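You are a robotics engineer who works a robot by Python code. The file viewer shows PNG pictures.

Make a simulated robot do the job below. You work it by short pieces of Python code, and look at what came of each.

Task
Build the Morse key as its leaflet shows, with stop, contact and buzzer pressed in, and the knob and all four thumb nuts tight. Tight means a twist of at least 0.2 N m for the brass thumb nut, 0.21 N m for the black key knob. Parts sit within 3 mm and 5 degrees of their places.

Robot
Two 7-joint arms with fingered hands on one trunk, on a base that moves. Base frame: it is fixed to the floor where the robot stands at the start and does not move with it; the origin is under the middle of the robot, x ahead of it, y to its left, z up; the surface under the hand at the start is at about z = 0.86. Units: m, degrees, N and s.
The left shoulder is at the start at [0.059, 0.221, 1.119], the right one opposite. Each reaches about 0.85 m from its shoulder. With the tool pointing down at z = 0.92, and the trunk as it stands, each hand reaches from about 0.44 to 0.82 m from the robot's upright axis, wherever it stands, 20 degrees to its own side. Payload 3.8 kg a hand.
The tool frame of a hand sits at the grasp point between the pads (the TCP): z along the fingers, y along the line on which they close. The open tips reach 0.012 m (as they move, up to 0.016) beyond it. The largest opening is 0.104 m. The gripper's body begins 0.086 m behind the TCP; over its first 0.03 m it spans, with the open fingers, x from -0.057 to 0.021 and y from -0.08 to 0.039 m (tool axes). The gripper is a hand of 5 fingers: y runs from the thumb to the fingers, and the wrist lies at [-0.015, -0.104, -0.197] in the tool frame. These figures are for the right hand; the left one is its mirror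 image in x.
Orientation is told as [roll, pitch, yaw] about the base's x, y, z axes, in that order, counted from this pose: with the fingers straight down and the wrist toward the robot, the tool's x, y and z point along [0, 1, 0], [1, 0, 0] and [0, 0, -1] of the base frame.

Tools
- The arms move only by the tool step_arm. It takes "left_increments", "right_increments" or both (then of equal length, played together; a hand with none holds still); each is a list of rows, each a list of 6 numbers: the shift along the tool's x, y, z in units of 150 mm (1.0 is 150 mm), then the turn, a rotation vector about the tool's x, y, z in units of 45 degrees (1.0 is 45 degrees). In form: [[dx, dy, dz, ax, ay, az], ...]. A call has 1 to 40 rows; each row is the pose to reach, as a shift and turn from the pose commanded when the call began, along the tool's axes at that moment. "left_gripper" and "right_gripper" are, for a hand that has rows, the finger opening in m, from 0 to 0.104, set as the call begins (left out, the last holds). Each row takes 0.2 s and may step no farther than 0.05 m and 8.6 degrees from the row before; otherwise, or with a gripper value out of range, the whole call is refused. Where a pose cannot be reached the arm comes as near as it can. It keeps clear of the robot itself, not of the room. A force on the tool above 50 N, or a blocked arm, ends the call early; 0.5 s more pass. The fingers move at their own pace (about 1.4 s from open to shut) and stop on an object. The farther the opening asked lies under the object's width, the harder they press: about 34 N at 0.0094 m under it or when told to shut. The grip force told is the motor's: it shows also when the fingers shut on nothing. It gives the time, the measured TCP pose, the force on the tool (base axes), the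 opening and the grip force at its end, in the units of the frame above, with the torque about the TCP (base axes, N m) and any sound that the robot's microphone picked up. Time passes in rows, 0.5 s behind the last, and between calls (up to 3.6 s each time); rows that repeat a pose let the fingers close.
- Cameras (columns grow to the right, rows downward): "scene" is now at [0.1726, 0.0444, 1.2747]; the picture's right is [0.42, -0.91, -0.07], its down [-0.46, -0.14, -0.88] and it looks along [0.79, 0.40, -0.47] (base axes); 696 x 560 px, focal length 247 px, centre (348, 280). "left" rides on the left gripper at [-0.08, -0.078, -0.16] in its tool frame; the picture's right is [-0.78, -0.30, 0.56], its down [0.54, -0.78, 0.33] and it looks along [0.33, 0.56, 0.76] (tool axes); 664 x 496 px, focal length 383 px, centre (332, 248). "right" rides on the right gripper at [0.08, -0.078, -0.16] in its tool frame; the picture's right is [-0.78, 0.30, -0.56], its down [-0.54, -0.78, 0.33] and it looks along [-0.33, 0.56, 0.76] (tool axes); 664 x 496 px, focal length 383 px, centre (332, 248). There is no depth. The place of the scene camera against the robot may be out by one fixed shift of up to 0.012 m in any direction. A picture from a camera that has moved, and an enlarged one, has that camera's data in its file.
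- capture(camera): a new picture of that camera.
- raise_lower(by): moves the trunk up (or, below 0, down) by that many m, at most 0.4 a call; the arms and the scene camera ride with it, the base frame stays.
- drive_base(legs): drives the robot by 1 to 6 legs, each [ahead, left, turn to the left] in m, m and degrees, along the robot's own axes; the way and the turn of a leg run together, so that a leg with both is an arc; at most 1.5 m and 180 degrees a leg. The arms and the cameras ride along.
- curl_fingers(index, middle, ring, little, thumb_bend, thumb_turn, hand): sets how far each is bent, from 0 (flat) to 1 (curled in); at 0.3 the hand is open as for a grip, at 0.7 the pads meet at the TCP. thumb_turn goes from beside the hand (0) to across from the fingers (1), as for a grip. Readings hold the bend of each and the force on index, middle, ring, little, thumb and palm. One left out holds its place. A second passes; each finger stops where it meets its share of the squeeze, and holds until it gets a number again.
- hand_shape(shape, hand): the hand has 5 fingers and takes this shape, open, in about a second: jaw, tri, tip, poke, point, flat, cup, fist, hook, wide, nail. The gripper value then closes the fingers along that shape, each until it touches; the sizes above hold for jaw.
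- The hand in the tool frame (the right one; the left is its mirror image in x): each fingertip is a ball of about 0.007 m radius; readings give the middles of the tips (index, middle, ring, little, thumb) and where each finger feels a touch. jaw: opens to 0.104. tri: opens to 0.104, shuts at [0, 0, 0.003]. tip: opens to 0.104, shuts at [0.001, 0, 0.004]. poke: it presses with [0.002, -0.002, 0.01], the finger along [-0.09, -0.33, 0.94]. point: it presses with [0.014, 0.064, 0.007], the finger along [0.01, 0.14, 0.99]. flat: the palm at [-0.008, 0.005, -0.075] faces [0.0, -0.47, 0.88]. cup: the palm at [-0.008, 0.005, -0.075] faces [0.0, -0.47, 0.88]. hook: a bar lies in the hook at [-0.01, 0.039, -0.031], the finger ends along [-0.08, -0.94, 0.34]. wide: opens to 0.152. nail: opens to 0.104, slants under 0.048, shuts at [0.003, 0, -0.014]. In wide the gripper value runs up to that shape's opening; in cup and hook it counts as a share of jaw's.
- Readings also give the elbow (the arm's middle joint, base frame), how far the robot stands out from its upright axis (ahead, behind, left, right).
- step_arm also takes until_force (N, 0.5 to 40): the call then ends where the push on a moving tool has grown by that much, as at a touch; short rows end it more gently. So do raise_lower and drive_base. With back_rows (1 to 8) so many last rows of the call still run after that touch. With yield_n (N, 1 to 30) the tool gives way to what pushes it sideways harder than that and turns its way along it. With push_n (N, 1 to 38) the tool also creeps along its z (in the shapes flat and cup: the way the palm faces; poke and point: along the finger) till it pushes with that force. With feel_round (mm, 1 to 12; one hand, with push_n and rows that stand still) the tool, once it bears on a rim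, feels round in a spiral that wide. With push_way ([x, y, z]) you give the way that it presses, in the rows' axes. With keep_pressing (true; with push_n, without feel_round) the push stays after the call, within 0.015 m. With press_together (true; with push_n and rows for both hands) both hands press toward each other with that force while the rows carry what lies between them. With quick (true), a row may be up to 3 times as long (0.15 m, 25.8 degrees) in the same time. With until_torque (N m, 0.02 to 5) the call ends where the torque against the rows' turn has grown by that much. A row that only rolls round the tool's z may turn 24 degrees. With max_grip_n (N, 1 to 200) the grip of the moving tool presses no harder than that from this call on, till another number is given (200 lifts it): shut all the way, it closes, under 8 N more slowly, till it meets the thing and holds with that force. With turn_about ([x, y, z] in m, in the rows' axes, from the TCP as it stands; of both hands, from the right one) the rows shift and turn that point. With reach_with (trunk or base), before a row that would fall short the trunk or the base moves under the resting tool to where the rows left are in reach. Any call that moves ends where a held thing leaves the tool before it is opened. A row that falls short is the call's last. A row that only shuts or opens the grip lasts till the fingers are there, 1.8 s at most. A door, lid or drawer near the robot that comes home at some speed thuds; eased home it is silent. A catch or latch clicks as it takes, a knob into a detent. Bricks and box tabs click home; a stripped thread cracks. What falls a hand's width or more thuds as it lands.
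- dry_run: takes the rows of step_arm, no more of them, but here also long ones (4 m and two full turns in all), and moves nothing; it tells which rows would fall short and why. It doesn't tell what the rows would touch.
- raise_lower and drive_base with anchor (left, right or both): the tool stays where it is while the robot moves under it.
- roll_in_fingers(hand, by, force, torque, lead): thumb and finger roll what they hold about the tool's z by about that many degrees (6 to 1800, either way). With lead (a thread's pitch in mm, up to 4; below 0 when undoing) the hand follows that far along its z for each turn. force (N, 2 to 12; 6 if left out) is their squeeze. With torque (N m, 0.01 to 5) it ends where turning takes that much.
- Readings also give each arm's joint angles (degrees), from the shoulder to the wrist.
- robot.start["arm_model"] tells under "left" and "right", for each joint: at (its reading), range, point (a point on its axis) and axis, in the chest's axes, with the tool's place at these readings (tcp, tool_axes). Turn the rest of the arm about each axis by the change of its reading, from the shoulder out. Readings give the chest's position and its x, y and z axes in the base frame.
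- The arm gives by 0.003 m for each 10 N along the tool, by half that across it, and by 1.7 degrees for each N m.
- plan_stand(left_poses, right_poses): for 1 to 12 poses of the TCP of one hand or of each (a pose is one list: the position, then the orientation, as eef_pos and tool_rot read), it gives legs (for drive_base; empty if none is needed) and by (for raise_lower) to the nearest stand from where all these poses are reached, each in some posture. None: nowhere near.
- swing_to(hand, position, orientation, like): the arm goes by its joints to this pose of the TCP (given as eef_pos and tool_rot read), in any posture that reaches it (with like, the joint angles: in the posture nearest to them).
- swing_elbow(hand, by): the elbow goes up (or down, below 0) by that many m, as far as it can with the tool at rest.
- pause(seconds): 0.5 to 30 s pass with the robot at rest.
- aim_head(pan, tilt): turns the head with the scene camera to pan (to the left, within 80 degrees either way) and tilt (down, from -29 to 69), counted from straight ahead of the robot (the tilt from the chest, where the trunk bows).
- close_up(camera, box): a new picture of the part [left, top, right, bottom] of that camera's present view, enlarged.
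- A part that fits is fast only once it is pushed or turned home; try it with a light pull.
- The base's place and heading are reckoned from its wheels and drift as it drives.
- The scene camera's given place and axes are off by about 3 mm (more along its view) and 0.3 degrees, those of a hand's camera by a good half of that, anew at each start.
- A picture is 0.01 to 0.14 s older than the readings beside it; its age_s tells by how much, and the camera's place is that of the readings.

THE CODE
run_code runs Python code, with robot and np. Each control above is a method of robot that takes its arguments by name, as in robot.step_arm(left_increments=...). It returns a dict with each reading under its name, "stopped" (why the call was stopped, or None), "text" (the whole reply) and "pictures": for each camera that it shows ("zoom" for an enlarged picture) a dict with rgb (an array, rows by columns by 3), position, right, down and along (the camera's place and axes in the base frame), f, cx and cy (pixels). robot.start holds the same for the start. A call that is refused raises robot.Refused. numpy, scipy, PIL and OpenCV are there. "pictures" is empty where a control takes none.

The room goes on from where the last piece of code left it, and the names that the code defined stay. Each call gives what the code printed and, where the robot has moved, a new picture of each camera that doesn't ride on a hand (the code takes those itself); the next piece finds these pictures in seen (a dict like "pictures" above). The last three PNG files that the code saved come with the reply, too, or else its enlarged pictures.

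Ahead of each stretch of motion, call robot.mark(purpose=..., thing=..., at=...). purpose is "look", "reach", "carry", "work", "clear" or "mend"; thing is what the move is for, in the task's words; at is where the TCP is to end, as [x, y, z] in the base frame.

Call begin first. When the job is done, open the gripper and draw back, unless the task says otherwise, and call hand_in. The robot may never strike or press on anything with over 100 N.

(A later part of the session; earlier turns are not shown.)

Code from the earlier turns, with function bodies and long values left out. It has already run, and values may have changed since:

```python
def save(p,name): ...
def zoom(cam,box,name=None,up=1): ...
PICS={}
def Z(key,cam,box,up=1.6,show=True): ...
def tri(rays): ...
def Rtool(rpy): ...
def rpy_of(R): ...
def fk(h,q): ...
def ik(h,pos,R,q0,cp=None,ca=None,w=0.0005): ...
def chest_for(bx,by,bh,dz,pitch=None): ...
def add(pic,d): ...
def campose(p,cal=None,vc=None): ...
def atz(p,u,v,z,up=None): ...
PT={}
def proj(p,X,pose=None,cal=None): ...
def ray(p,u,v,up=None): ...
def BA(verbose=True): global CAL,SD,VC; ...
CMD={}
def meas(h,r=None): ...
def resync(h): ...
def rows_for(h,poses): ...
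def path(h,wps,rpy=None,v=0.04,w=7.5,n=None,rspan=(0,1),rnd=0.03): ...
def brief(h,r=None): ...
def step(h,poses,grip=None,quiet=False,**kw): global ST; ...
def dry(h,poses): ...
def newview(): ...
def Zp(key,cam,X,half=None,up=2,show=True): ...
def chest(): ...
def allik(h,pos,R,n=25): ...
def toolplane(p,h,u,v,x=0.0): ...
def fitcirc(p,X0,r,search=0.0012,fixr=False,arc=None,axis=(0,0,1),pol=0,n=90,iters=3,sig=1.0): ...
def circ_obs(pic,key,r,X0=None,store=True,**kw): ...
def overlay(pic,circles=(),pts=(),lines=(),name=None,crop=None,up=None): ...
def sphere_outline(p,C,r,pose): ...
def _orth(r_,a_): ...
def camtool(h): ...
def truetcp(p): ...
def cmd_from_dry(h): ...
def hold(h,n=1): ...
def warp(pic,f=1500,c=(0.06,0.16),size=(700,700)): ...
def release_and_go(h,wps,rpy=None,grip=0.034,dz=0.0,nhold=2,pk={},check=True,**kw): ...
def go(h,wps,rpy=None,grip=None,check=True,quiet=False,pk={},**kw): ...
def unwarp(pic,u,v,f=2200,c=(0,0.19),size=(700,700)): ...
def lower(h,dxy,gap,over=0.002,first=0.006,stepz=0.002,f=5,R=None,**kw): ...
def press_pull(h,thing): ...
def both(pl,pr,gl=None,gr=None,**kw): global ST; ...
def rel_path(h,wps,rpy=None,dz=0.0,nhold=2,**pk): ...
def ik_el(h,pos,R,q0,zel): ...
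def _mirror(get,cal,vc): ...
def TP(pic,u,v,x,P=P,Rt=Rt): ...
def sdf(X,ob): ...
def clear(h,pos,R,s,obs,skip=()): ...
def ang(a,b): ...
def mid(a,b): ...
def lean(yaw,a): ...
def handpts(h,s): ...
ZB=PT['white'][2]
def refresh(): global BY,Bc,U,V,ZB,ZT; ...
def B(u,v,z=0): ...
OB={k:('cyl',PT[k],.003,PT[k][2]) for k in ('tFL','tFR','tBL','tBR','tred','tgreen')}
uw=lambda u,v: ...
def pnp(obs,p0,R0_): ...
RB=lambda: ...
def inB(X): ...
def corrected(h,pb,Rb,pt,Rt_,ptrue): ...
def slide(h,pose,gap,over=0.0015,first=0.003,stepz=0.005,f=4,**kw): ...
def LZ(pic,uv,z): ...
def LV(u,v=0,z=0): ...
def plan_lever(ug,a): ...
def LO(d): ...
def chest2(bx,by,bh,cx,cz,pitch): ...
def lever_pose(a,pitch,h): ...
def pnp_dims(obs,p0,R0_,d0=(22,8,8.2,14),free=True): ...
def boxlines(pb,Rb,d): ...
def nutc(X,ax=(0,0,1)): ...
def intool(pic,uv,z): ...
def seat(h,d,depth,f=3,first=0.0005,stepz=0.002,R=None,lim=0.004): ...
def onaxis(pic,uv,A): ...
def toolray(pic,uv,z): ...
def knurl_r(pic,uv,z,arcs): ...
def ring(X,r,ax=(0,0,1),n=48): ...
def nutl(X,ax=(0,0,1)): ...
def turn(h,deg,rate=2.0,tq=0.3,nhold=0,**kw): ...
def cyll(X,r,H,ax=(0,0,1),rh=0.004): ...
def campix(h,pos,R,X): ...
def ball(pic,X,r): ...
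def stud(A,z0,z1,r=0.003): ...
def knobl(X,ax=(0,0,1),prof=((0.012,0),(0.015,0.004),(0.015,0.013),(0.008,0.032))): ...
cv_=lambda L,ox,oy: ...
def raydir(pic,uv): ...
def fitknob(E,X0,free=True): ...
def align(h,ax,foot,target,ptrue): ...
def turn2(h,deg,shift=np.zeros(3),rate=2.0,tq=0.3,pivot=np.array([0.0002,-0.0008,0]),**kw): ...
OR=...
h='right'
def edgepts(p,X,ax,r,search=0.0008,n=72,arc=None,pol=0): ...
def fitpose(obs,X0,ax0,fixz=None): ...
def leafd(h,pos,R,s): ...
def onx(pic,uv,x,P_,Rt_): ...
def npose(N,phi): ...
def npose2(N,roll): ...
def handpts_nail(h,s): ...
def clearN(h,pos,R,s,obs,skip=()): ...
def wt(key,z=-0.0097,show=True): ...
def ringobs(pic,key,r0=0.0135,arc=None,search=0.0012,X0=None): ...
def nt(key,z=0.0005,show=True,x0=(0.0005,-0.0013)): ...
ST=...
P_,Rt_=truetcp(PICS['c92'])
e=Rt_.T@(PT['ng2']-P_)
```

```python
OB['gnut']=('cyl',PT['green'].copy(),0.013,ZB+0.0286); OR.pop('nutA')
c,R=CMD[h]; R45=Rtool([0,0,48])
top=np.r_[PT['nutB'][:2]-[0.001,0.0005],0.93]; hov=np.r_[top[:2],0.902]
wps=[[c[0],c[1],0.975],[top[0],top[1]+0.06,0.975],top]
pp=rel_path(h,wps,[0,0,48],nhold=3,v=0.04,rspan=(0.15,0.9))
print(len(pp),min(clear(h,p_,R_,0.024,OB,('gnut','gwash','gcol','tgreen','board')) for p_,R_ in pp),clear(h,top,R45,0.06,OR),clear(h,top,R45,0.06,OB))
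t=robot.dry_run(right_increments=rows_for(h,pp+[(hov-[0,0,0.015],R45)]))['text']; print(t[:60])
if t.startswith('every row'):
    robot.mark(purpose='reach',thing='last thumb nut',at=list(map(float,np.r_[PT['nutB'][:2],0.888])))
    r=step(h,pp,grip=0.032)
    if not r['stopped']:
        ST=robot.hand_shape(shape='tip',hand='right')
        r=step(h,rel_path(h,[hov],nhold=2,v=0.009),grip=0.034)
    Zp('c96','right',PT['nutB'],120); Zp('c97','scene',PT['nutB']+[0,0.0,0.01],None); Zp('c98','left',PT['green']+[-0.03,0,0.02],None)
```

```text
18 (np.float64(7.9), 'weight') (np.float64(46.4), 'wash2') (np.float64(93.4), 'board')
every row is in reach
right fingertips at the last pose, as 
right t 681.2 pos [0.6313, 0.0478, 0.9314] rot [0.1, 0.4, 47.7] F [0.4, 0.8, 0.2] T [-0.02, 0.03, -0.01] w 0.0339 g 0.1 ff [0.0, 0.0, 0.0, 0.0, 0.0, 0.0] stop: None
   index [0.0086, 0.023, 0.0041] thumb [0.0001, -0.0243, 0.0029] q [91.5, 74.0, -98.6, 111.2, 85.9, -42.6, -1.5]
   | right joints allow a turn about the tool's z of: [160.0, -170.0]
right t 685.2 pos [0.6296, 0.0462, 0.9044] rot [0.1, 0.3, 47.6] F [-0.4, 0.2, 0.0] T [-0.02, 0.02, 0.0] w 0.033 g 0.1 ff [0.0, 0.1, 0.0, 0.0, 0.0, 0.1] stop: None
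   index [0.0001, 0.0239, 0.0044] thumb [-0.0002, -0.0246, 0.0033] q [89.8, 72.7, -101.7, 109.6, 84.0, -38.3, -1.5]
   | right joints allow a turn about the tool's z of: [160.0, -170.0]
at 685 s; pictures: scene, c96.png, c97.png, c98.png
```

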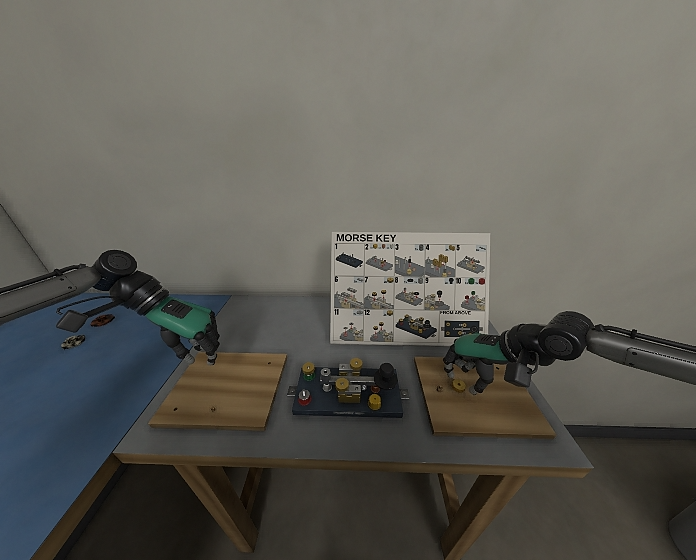

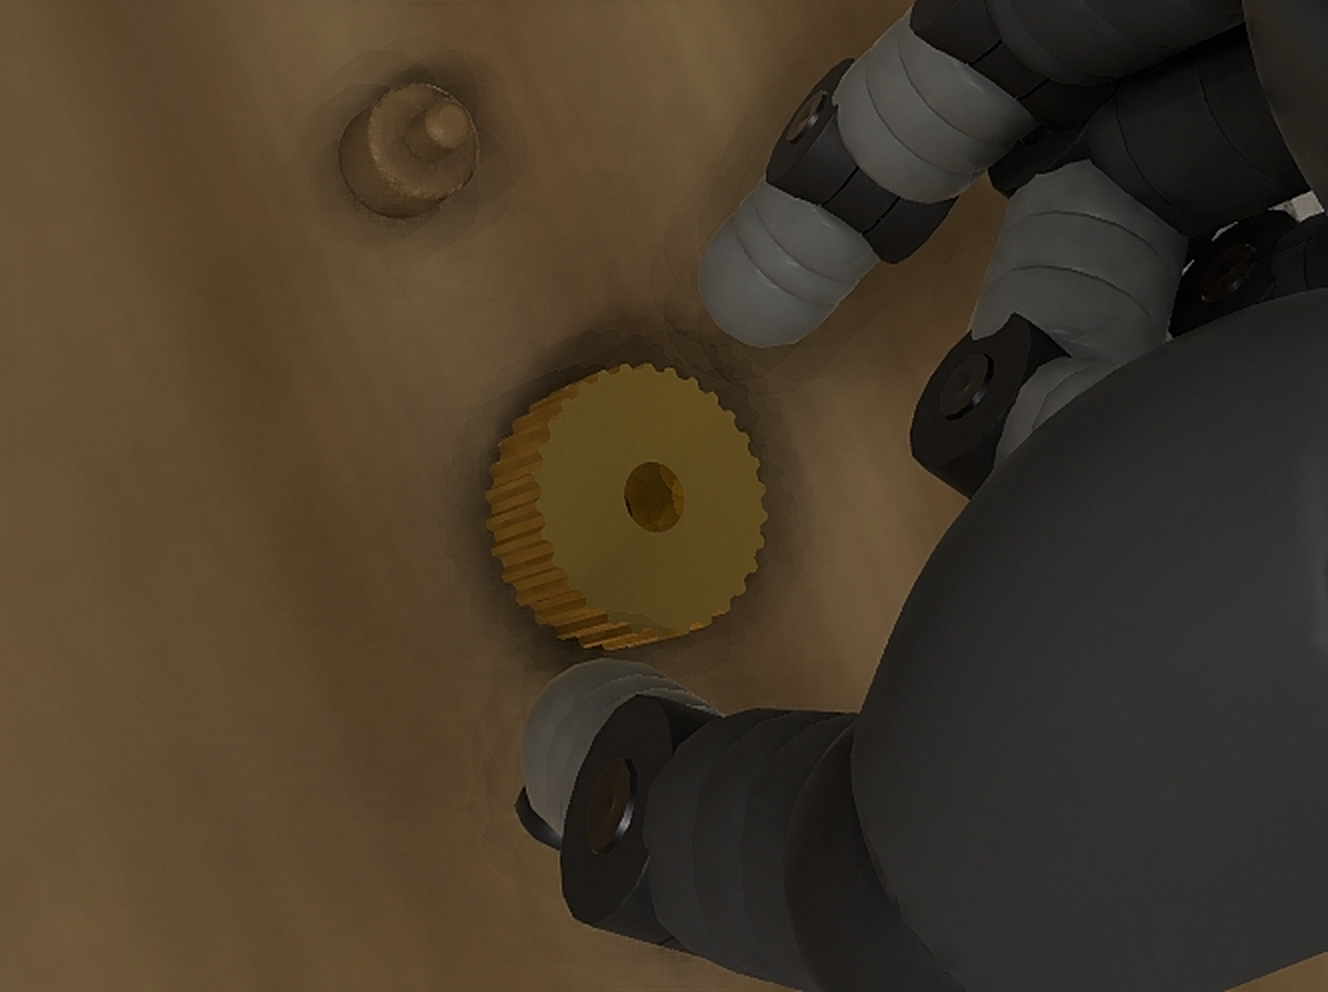

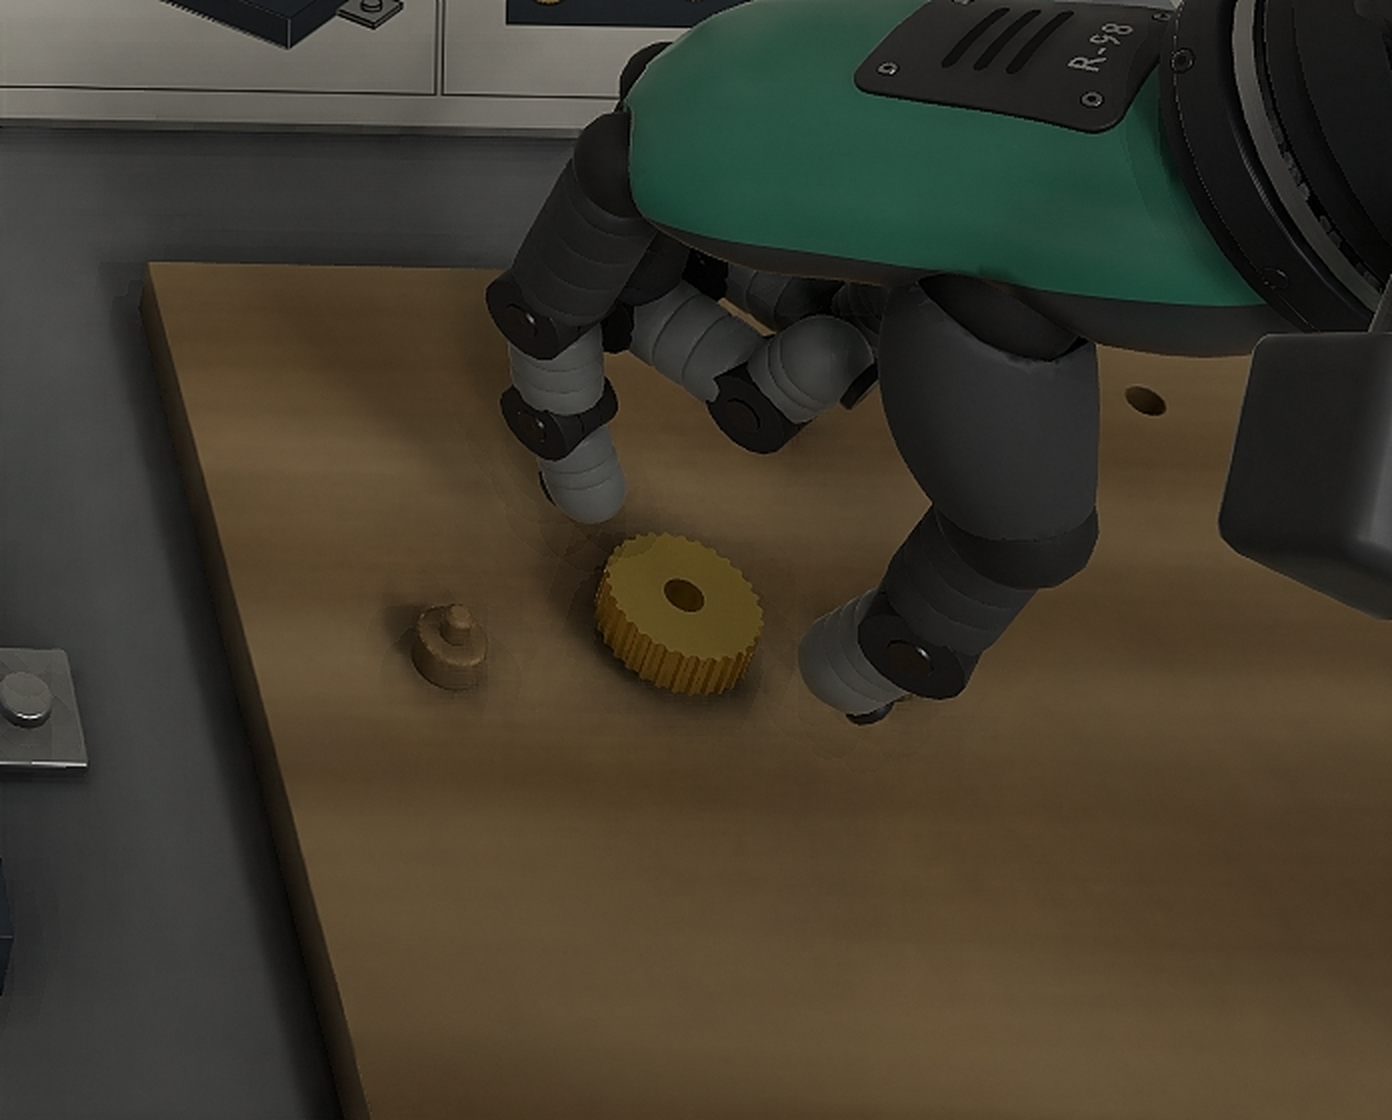

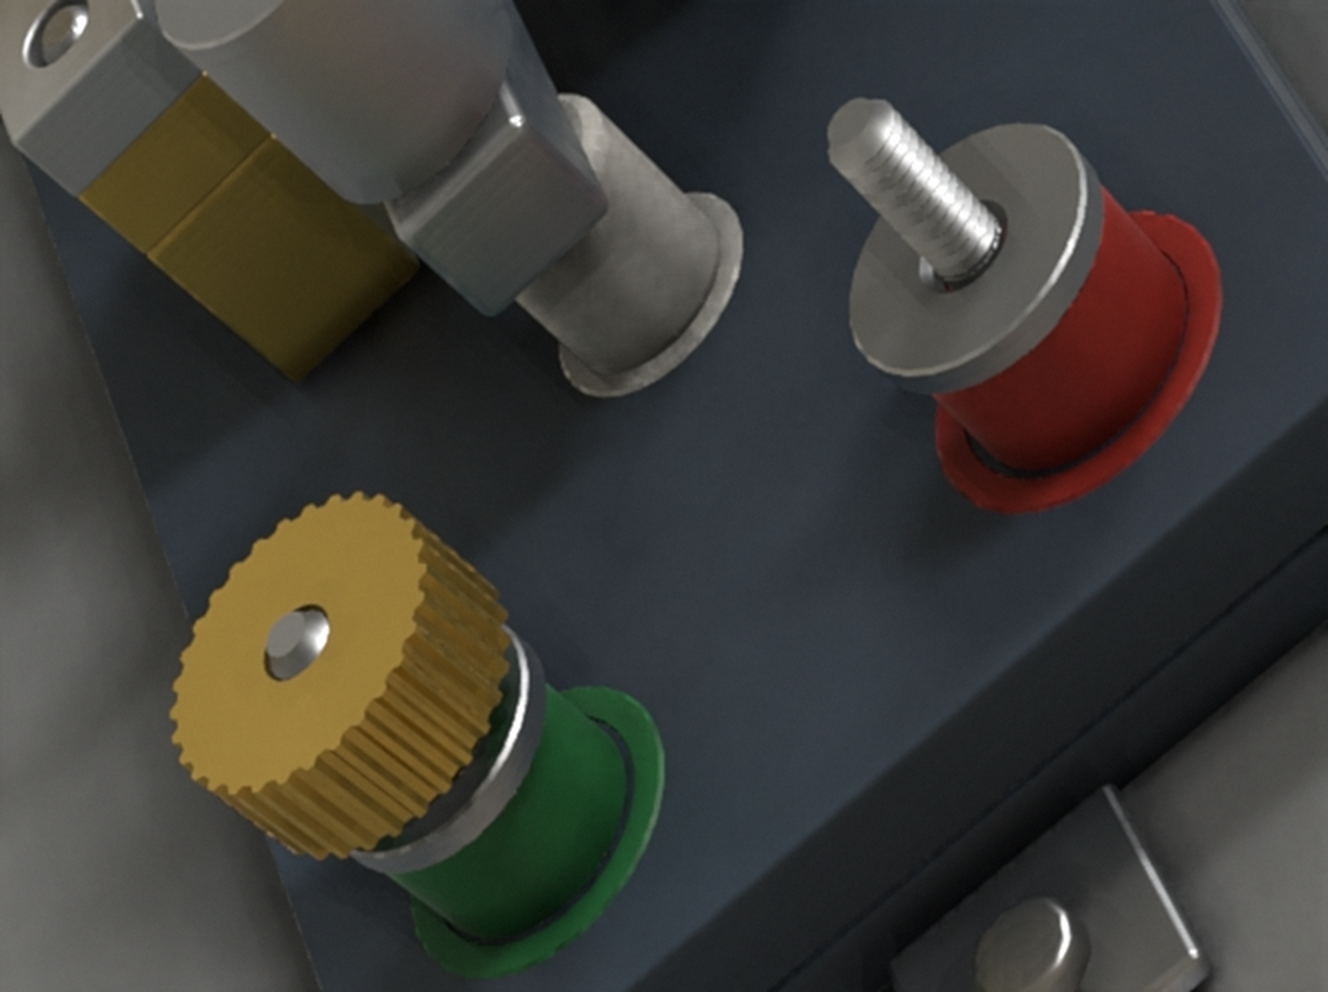

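```python
add('c96',{'nutB':(654,497)}); add('c97',{'nutB':(684,595),'rtBL':(149,262)})
BA(False); refresh()
P_,Rt_=truetcp(PICS['c96']); e=Rt_.T@(PT['nutB']-P_); print('tcp',P_,'cmd',CMD[h][0],cmd_from_dry(h),'in tool',e)
c,R=CMD[h]; d=R@(e-np.array([0.0005,-0.0012,0.0003])); print(d)
assert np.linalg.norm(d[:2])<0.004
pp=[(c+d*[f,f,g],R) for f,g in [(0.5,0.15),(1,0.42),(1,0.7),(1,0.9),(1,1)]]
r=step(h,pp,until_force=2.5)
if r['stopped']: CMD[h]=(CMD[h][0],R); CMD[h]=(cmd_from_dry(h),R)
e=nt('d10',z=0.0003)
```

```text
tcp [0.6307 0.0466 0.9033] cmd [0.6315 0.0465 0.902 ] [0.6295 0.0463 0.9035] in tool [-0.0011  0.0016  0.0158]
[ 0.003   0.001  -0.0155]
right t 686.5 pos [0.6333, 0.0467, 0.8892] rot [0.1, 0.3, 47.6] F [-0.2, -0.3, 0.7] T [0.02, 0.01, -0.01] w 0.033 g 0.1 ff [0.1, 0.0, 0.0, 0.0, 0.0, 0.0] stop: None
   index [0.0001, 0.0239, 0.0044] thumb [-0.0002, -0.0246, 0.0033] q [88.1, 71.3, -102.1, 107.7, 83.3, -36.5, -1.7]
   | right joints allow a turn about the tool's z of: [160.0, -170.0]
d10 hole in tool [ 1.26 -2.64  0.31] 3.36 1.0 uv [648.6 485. ]
at 687 s; pictures: scene, d10.png
```

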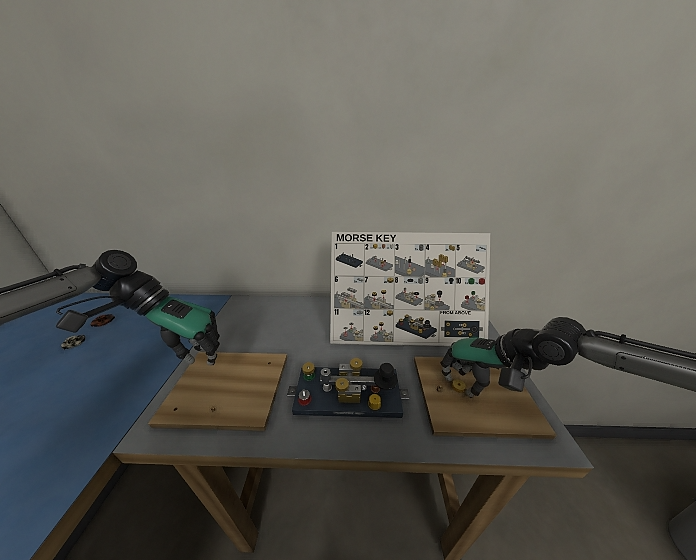

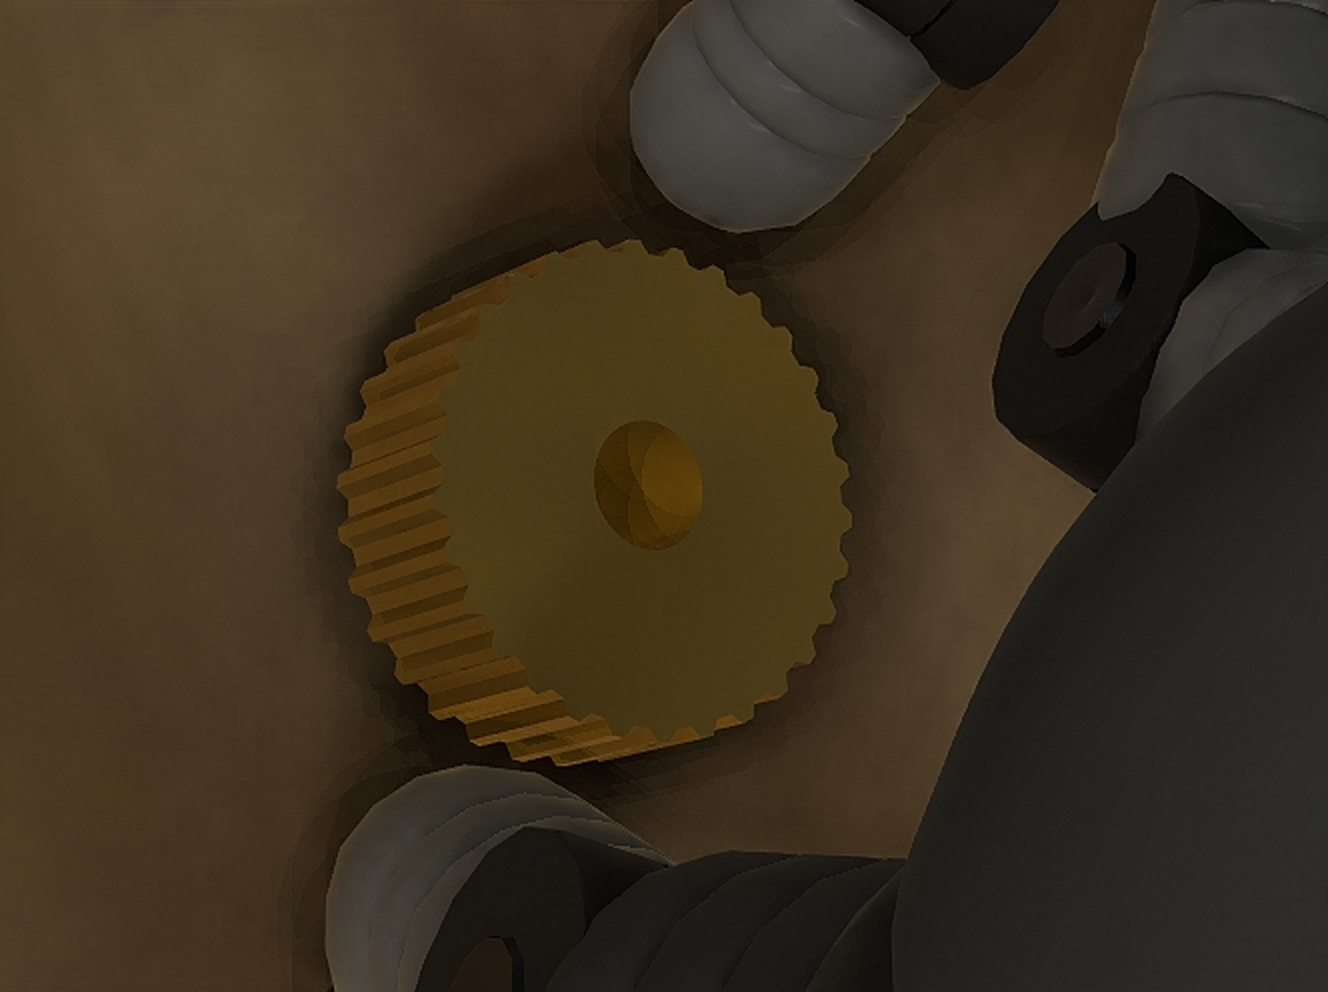

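```python
r=step(h,hold(h),grip=0.012,max_grip_n=10)
Rm=Rtool([0,0.2,47.7]); CMD[h]=(CMD[h][0],Rm); CMD[h]=(cmd_from_dry(h),Rm)
e=nt('d11',z=0.0003,show=False)
robot.mark(purpose='carry',thing='last thumb nut',at=list(map(float,PT['tred']+[0,0,0.003])))
c,R=CMD[h]
r=step(h,[(c+[0,0,z],R) for z in (0.0015,0.004,0.008)])
e=nt('d12',z=0.0003)
```

```text
right t 687.6 pos [0.6334, 0.0465, 0.8893] rot [0.2, 0.4, 47.5] F [0.7, -0.1, -0.8] T [0.01, -0.02, 0.04] w 0.0227 g 10.2 ff [8.8, 0.0, 0.0, 0.1, 8.5, 0.0] stop: None
   index [0.0013, 0.0162, 0.004] thumb [-0.0006, -0.0183, 0.0012] q [88.1, 71.3, -102.1, 107.7, 83.2, -36.5, -1.7]
   | left_mean force: [0.02, 0.07, -0.03]
   | right_mean force: [-0.08, 0.01, 0.27]
   | right_touch: [[-0.0003, 0.0134, 0.0039], -, -, -, [0.0007, -0.0126, 0.0031]]
   | right joints allow a turn about the tool's z of: [160.0, -170.0]
d11 hole in tool [ 1.22 -1.29  0.3 ] 3.36 1.0 uv [655.9 462.5]
right t 688.6 pos [0.6327, 0.0463, 0.8966] rot [0.2, 0.3, 47.5] F [1.0, -0.5, -1.1] T [-0.01, 0.04, -0.02] w 0.0226 g 10.0 ff [8.6, 0.0, 0.0, 0.0, 8.7, 0.0] stop: None
   index [-0.0003, 0.0164, 0.0041] thumb [-0.0006, -0.0183, 0.0012] q [88.7, 71.9, -101.6, 108.5, 83.6, -37.5, -1.6]
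   | right_touch: [[0.0001, 0.0128, 0.0042], -, -, -, [0.0012, -0.0136, 0.0038]]
   | right joints allow a turn about the tool's z of: [160.0, -170.0]
d12 hole in tool [ 1.22 -1.28  0.3 ] 3.36 1.0 uv [664.6 459.5]
at 689 s; pictures: scene, d12.png
```

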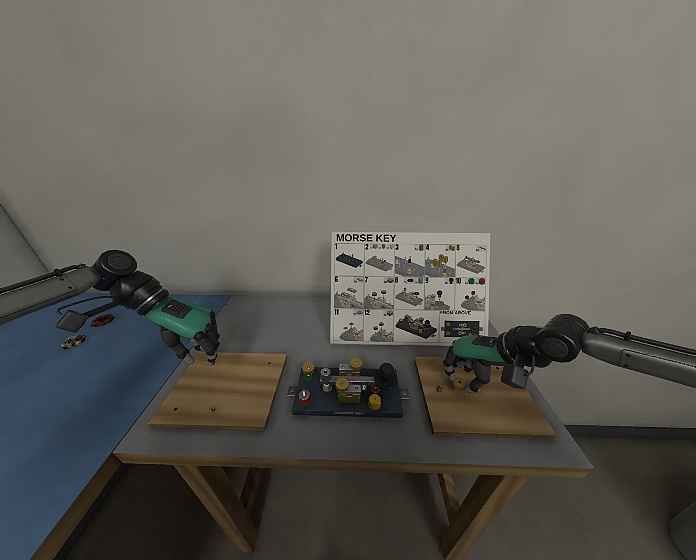

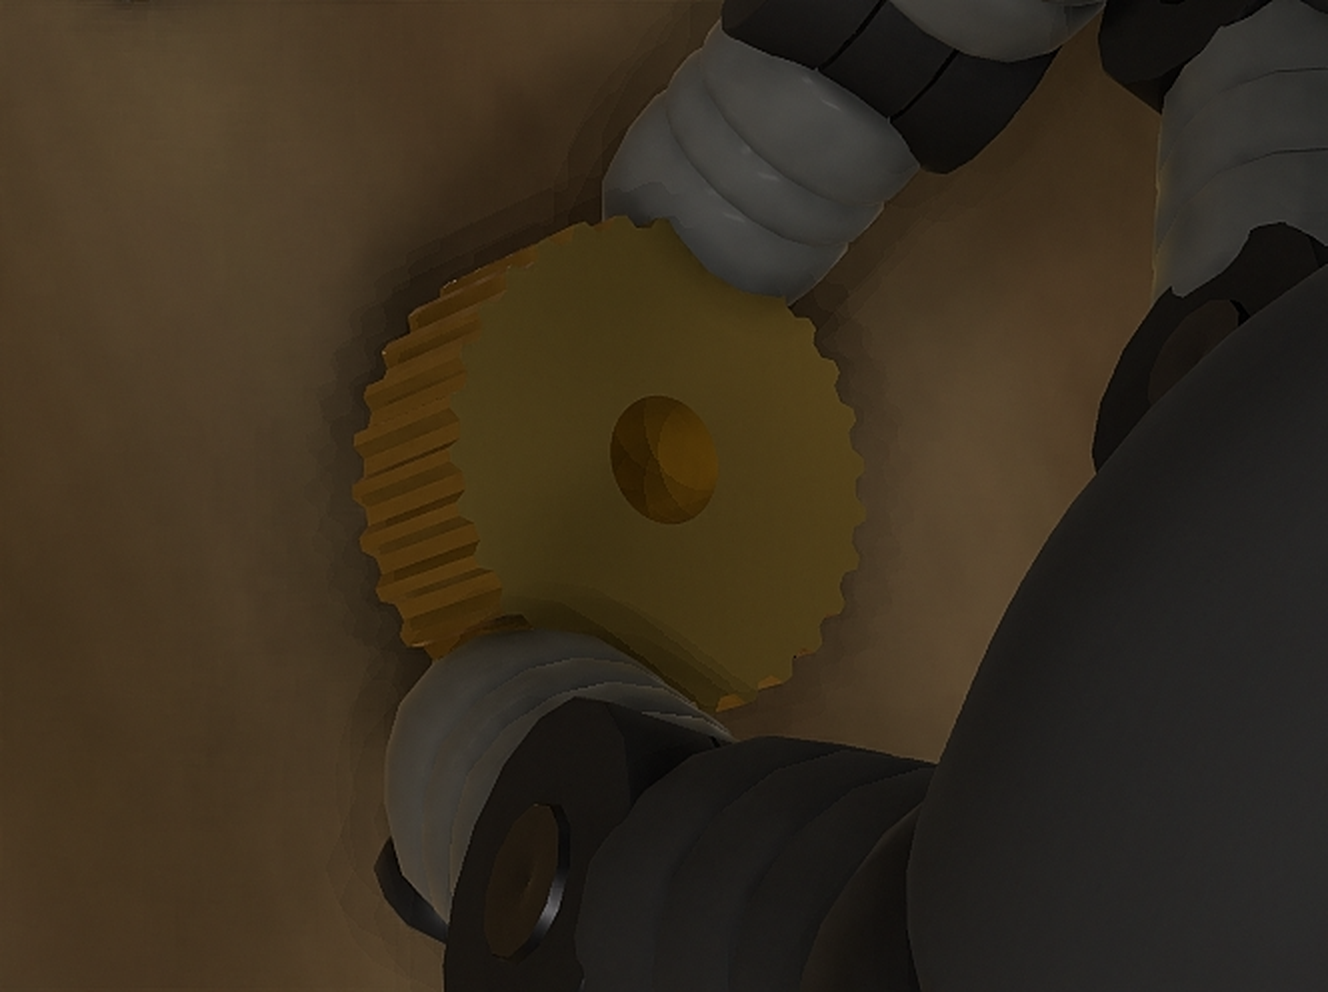

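```python
NT=np.array([0.0012,-0.0013,0.0003]); c,R=CMD[h]; Y=95
Rg=Rtool([0,0,Y])
tgt=np.r_[PT['tred'][:2],PT['tred'][2]+0.0137+0.005]-Rg@NT+np.array([-0.0005,-0.0017,0.0005])
wps=[[c[0],c[1],0.968],[c[0]-0.012,c[1]+0.06,0.978],[tgt[0],tgt[1],0.978],tgt]
pk=dict(v=0.032,rspan=(0.15,0.85)); pp=path(h,wps,[0,0,Y],**pk)
ext=[(tgt-[0,0,0.02],Rg),(tgt-[0,0,0.02],Rtool([0,0,45]))]
t=robot.dry_run(right_increments=rows_for(h,pp+ext))['text']; print(len(pp),t[:30])
cl=min(clear(h,p_,R_,0.018,OB) for p_,R_ in pp); cn=min((sdf(np.array([p_+R_@(NT+[0,0,0.0137])]),('cyl',o[1],o[2]+0.013,o[3]))[0],k) for p_,R_ in pp[:-3] for k,o in OB.items() if o[0]=='cyl'); print(cl,cn)
if t.startswith('every row') and cl[0]>8 and cn[0]>0.01:
    r=step(h,pp)
    Zp('d13','right',PT['tred']+[0,0,0.005],120)
    Zp('d14','left',PT['tred']+[0,0,0.005],None)
    Zp('d15','scene',PT['tred']+[0,0,0.005],None)
```

```text
20 every row is in reach
right fi
(np.float64(13.8), 'tred') (np.float64(0.019178995789482678), 'knob')
right t 692.9 pos [0.5577, 0.3677, 0.9255] rot [0.0, -0.1, 95.0] F [-0.7, 0.2, -1.3] T [0.0, -0.01, 0.05] w 0.0226 g 10.1 ff [8.5, 0.0, 0.0, 0.0, 8.6, 0.0] stop: None
   index [-0.0003, 0.0164, 0.0041] thumb [-0.0006, -0.0183, 0.0012] q [89.8, 22.5, -96.6, 88.3, 101.9, -47.1, -27.4]
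   | right_touch: [[-0.0008, 0.0133, 0.0045], -, -, -, [0.0017, -0.0135, 0.0028]]
   | right joints allow a turn about the tool's z of: [190.0, -90.0]
at 693 s; pictures: scene, d13.png, d14.png, d15.png
```

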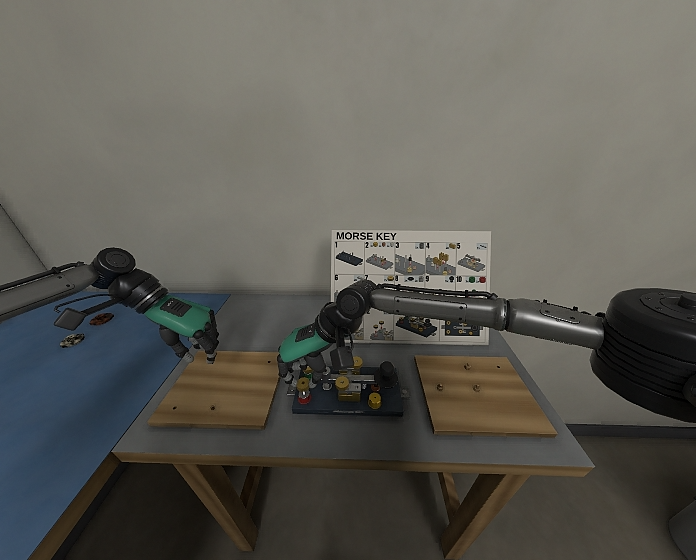

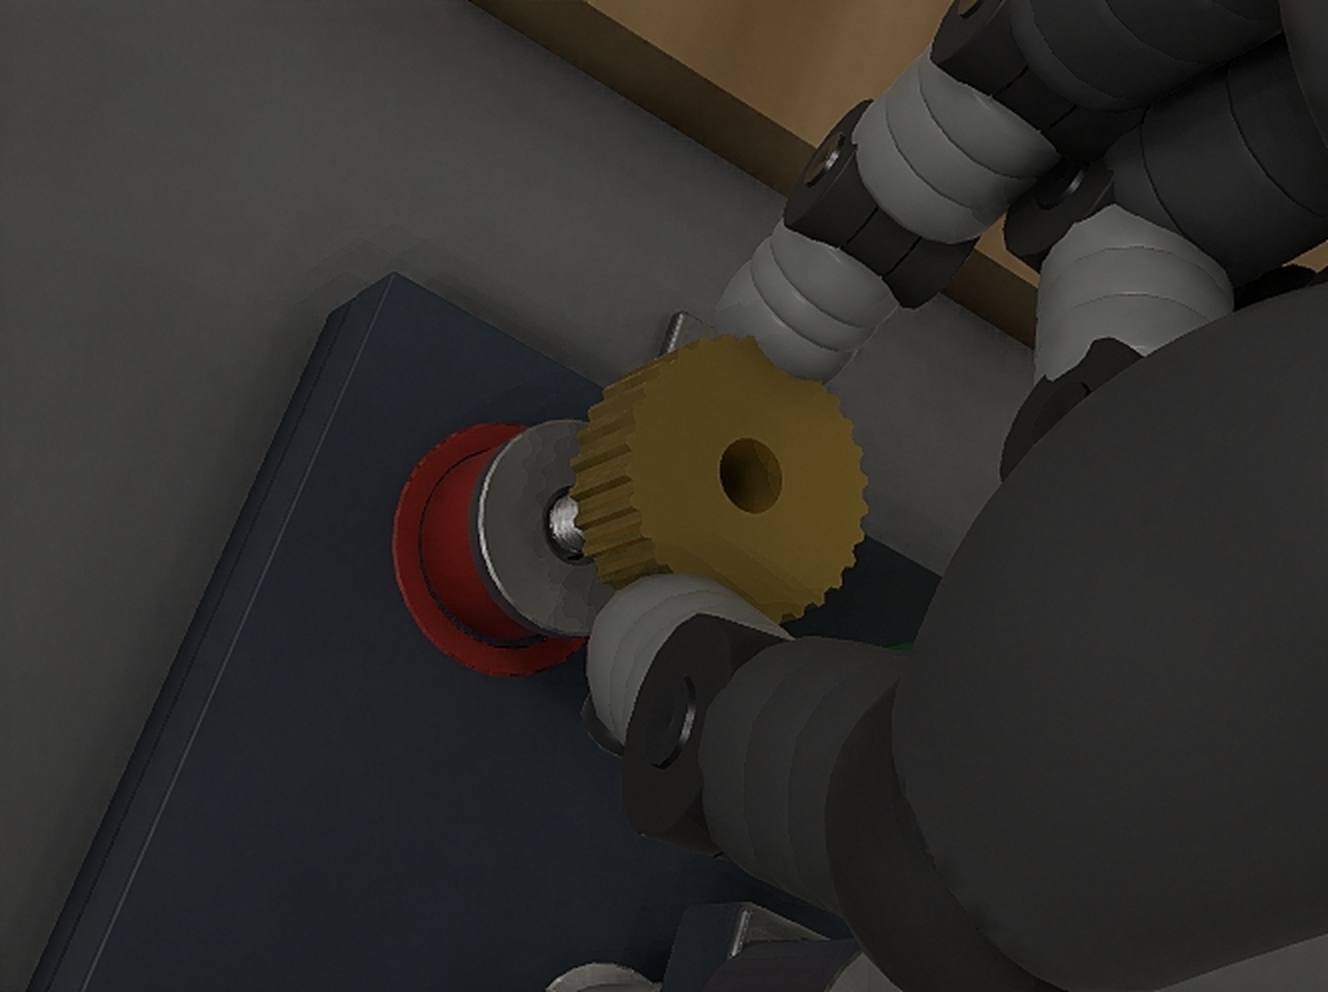

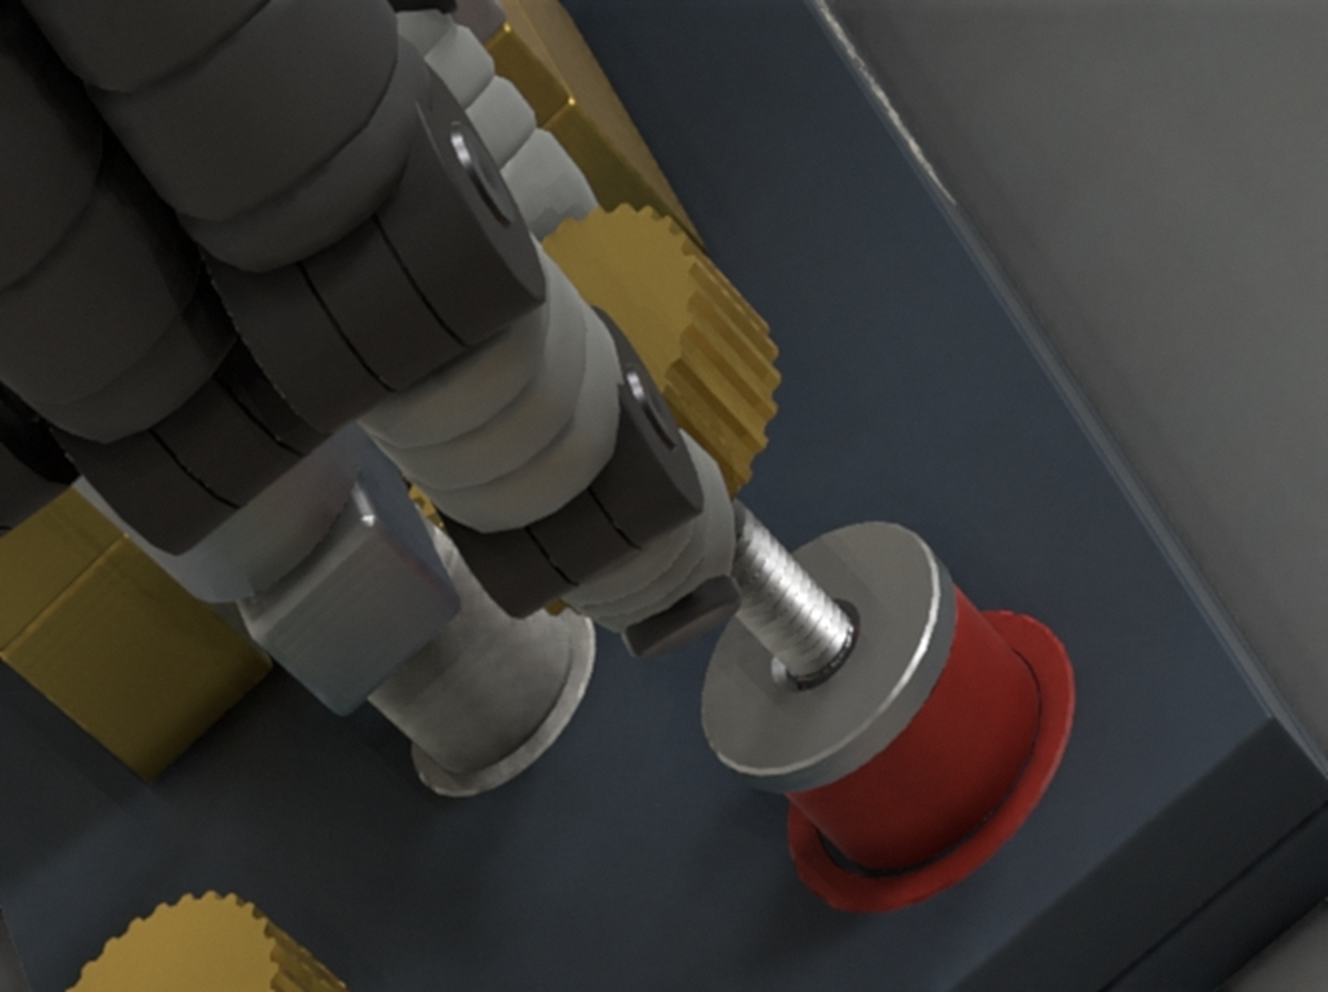

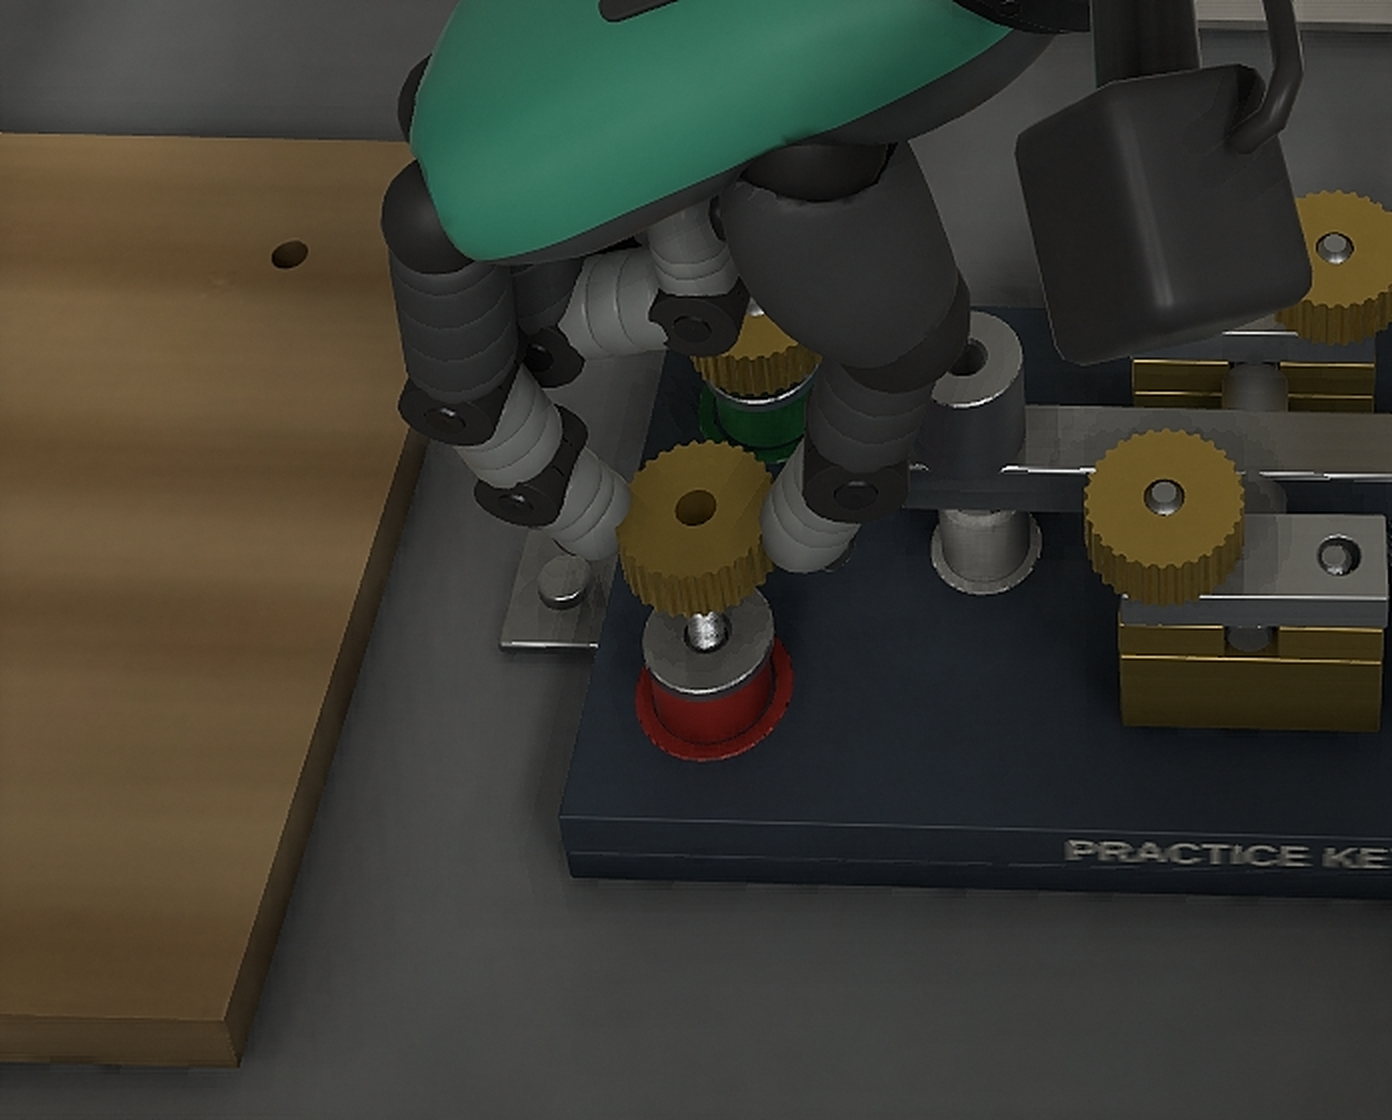

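```python
o1=ringobs('d13','red',arc=[(100,290)],X0=atz(PICS['d13'],505,549,PT['red'][2])); o2=ringobs('d14','red',arc=[(70,230)]); o3=ringobs('d15','red',arc=[(90,300)])
add('d13',{'red':o1,'cFL':(394,271)}); add('d14',{'red':o2,'cFL':(1274,718)}); add('d15',{'red':o3,'cFL':(560,816)})
X1=atz(PICS['d13'],751,476,0.926); X1,r_,q=fitcirc(PICS['d13'],X1,0.0034,search=0.0005); uv1=proj(PICS['d13'],X1)*2; print(uv1,r_,q)
PT['nr']=X1.copy(); add('d13',{'nr':tuple(uv1)}); add('d15',{'nr':(696,508)})
BA(False); refresh()
P_,Rt_=truetcp(PICS['d13']); print('tri',PT['nr']-PT['tred'],Rt_.T@(PT['nr']-P_),'tcp-cmd',P_-CMD[h][0])
print('by known depth',intool('d13',uv1,0.0003)[0]-PT['tred'])
L=[ring(PT['nr'],0.0128),ring(PT['nr'],0.0034),ring(PT['nr']-[0,0,0.010],0.0128)]
overlay('d13',lines=L,crop=(500,280,950,700)); overlay('d14',lines=L,pts=[PT['tred']],crop=(350,150,1000,750)); overlay('d15',lines=L,crop=(550,400,850,700))
```

```text
d13 red [0.87 1.52 0.  ] 13.5 0.91
d14 red [-0.33 -1.3   0.  ] 13.5 1.0
d15 red [-0.04 -0.03  0.  ] 13.5 0.88
[751.2139 475.4758] 0.0033166449331044545 1.0
tri [ 0.001  -0.0007  0.017 ] [ 0.001  -0.0011  0.0007] tcp-cmd [ 0.0013  0.0007 -0.0019]
by known depth [ 0.0009 -0.001   0.0173]
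at 693 s; pictures: d13_o.png, d14_o.png, d15_o.png
```

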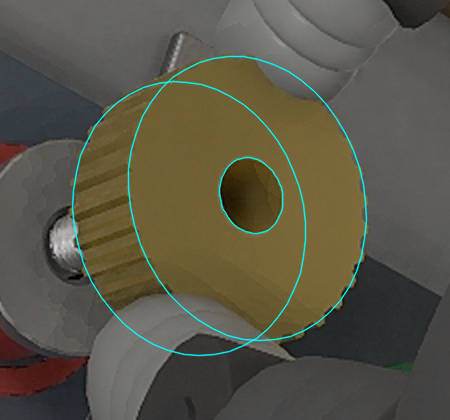

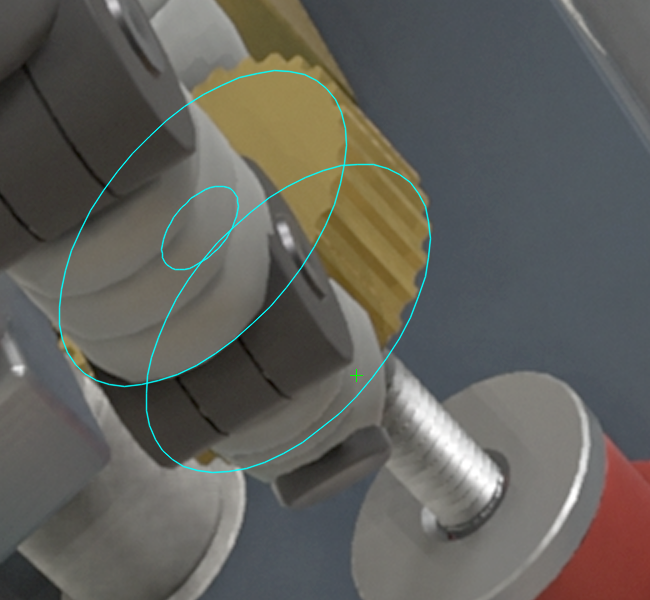

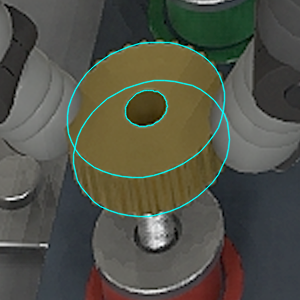

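```python
r=seat(h,np.array([-0.0008,0.0011,0]),0.017,f=3,first=0.0005,stepz=0.002)
Zp('d16','right',PT['tred']+[0,0,0.0],100)
Zp('d17','left',PT['tred']+[0,0,-0.005],None)
```

```text
right t 695.2 pos [0.5556, 0.369, 0.9104] rot [-0.1, -0.2, 95.0] F [-0.5, -1.4, 2.3] T [0.02, 0.0, -0.01] w 0.0226 g 10.0 ff [8.6, 0.1, 0.0, 0.1, 9.3, 0.0] stop: None
   index [-0.0003, 0.0164, 0.0041] thumb [0.0008, -0.0178, 0.0029] q [88.2, 22.0, -97.0, 87.5, 100.8, -46.0, -27.9]
   | right_touch: [[0.0003, 0.0113, 0.0045], -, -, -, [0.0012, -0.0128, 0.0032]]
   | right joints allow a turn about the tool's z of: [190.0, -80.0]
cmd [0.5563 0.3689 0.9096] went down mm 17.0
at 695 s; pictures: scene, d16.png, d17.png
```

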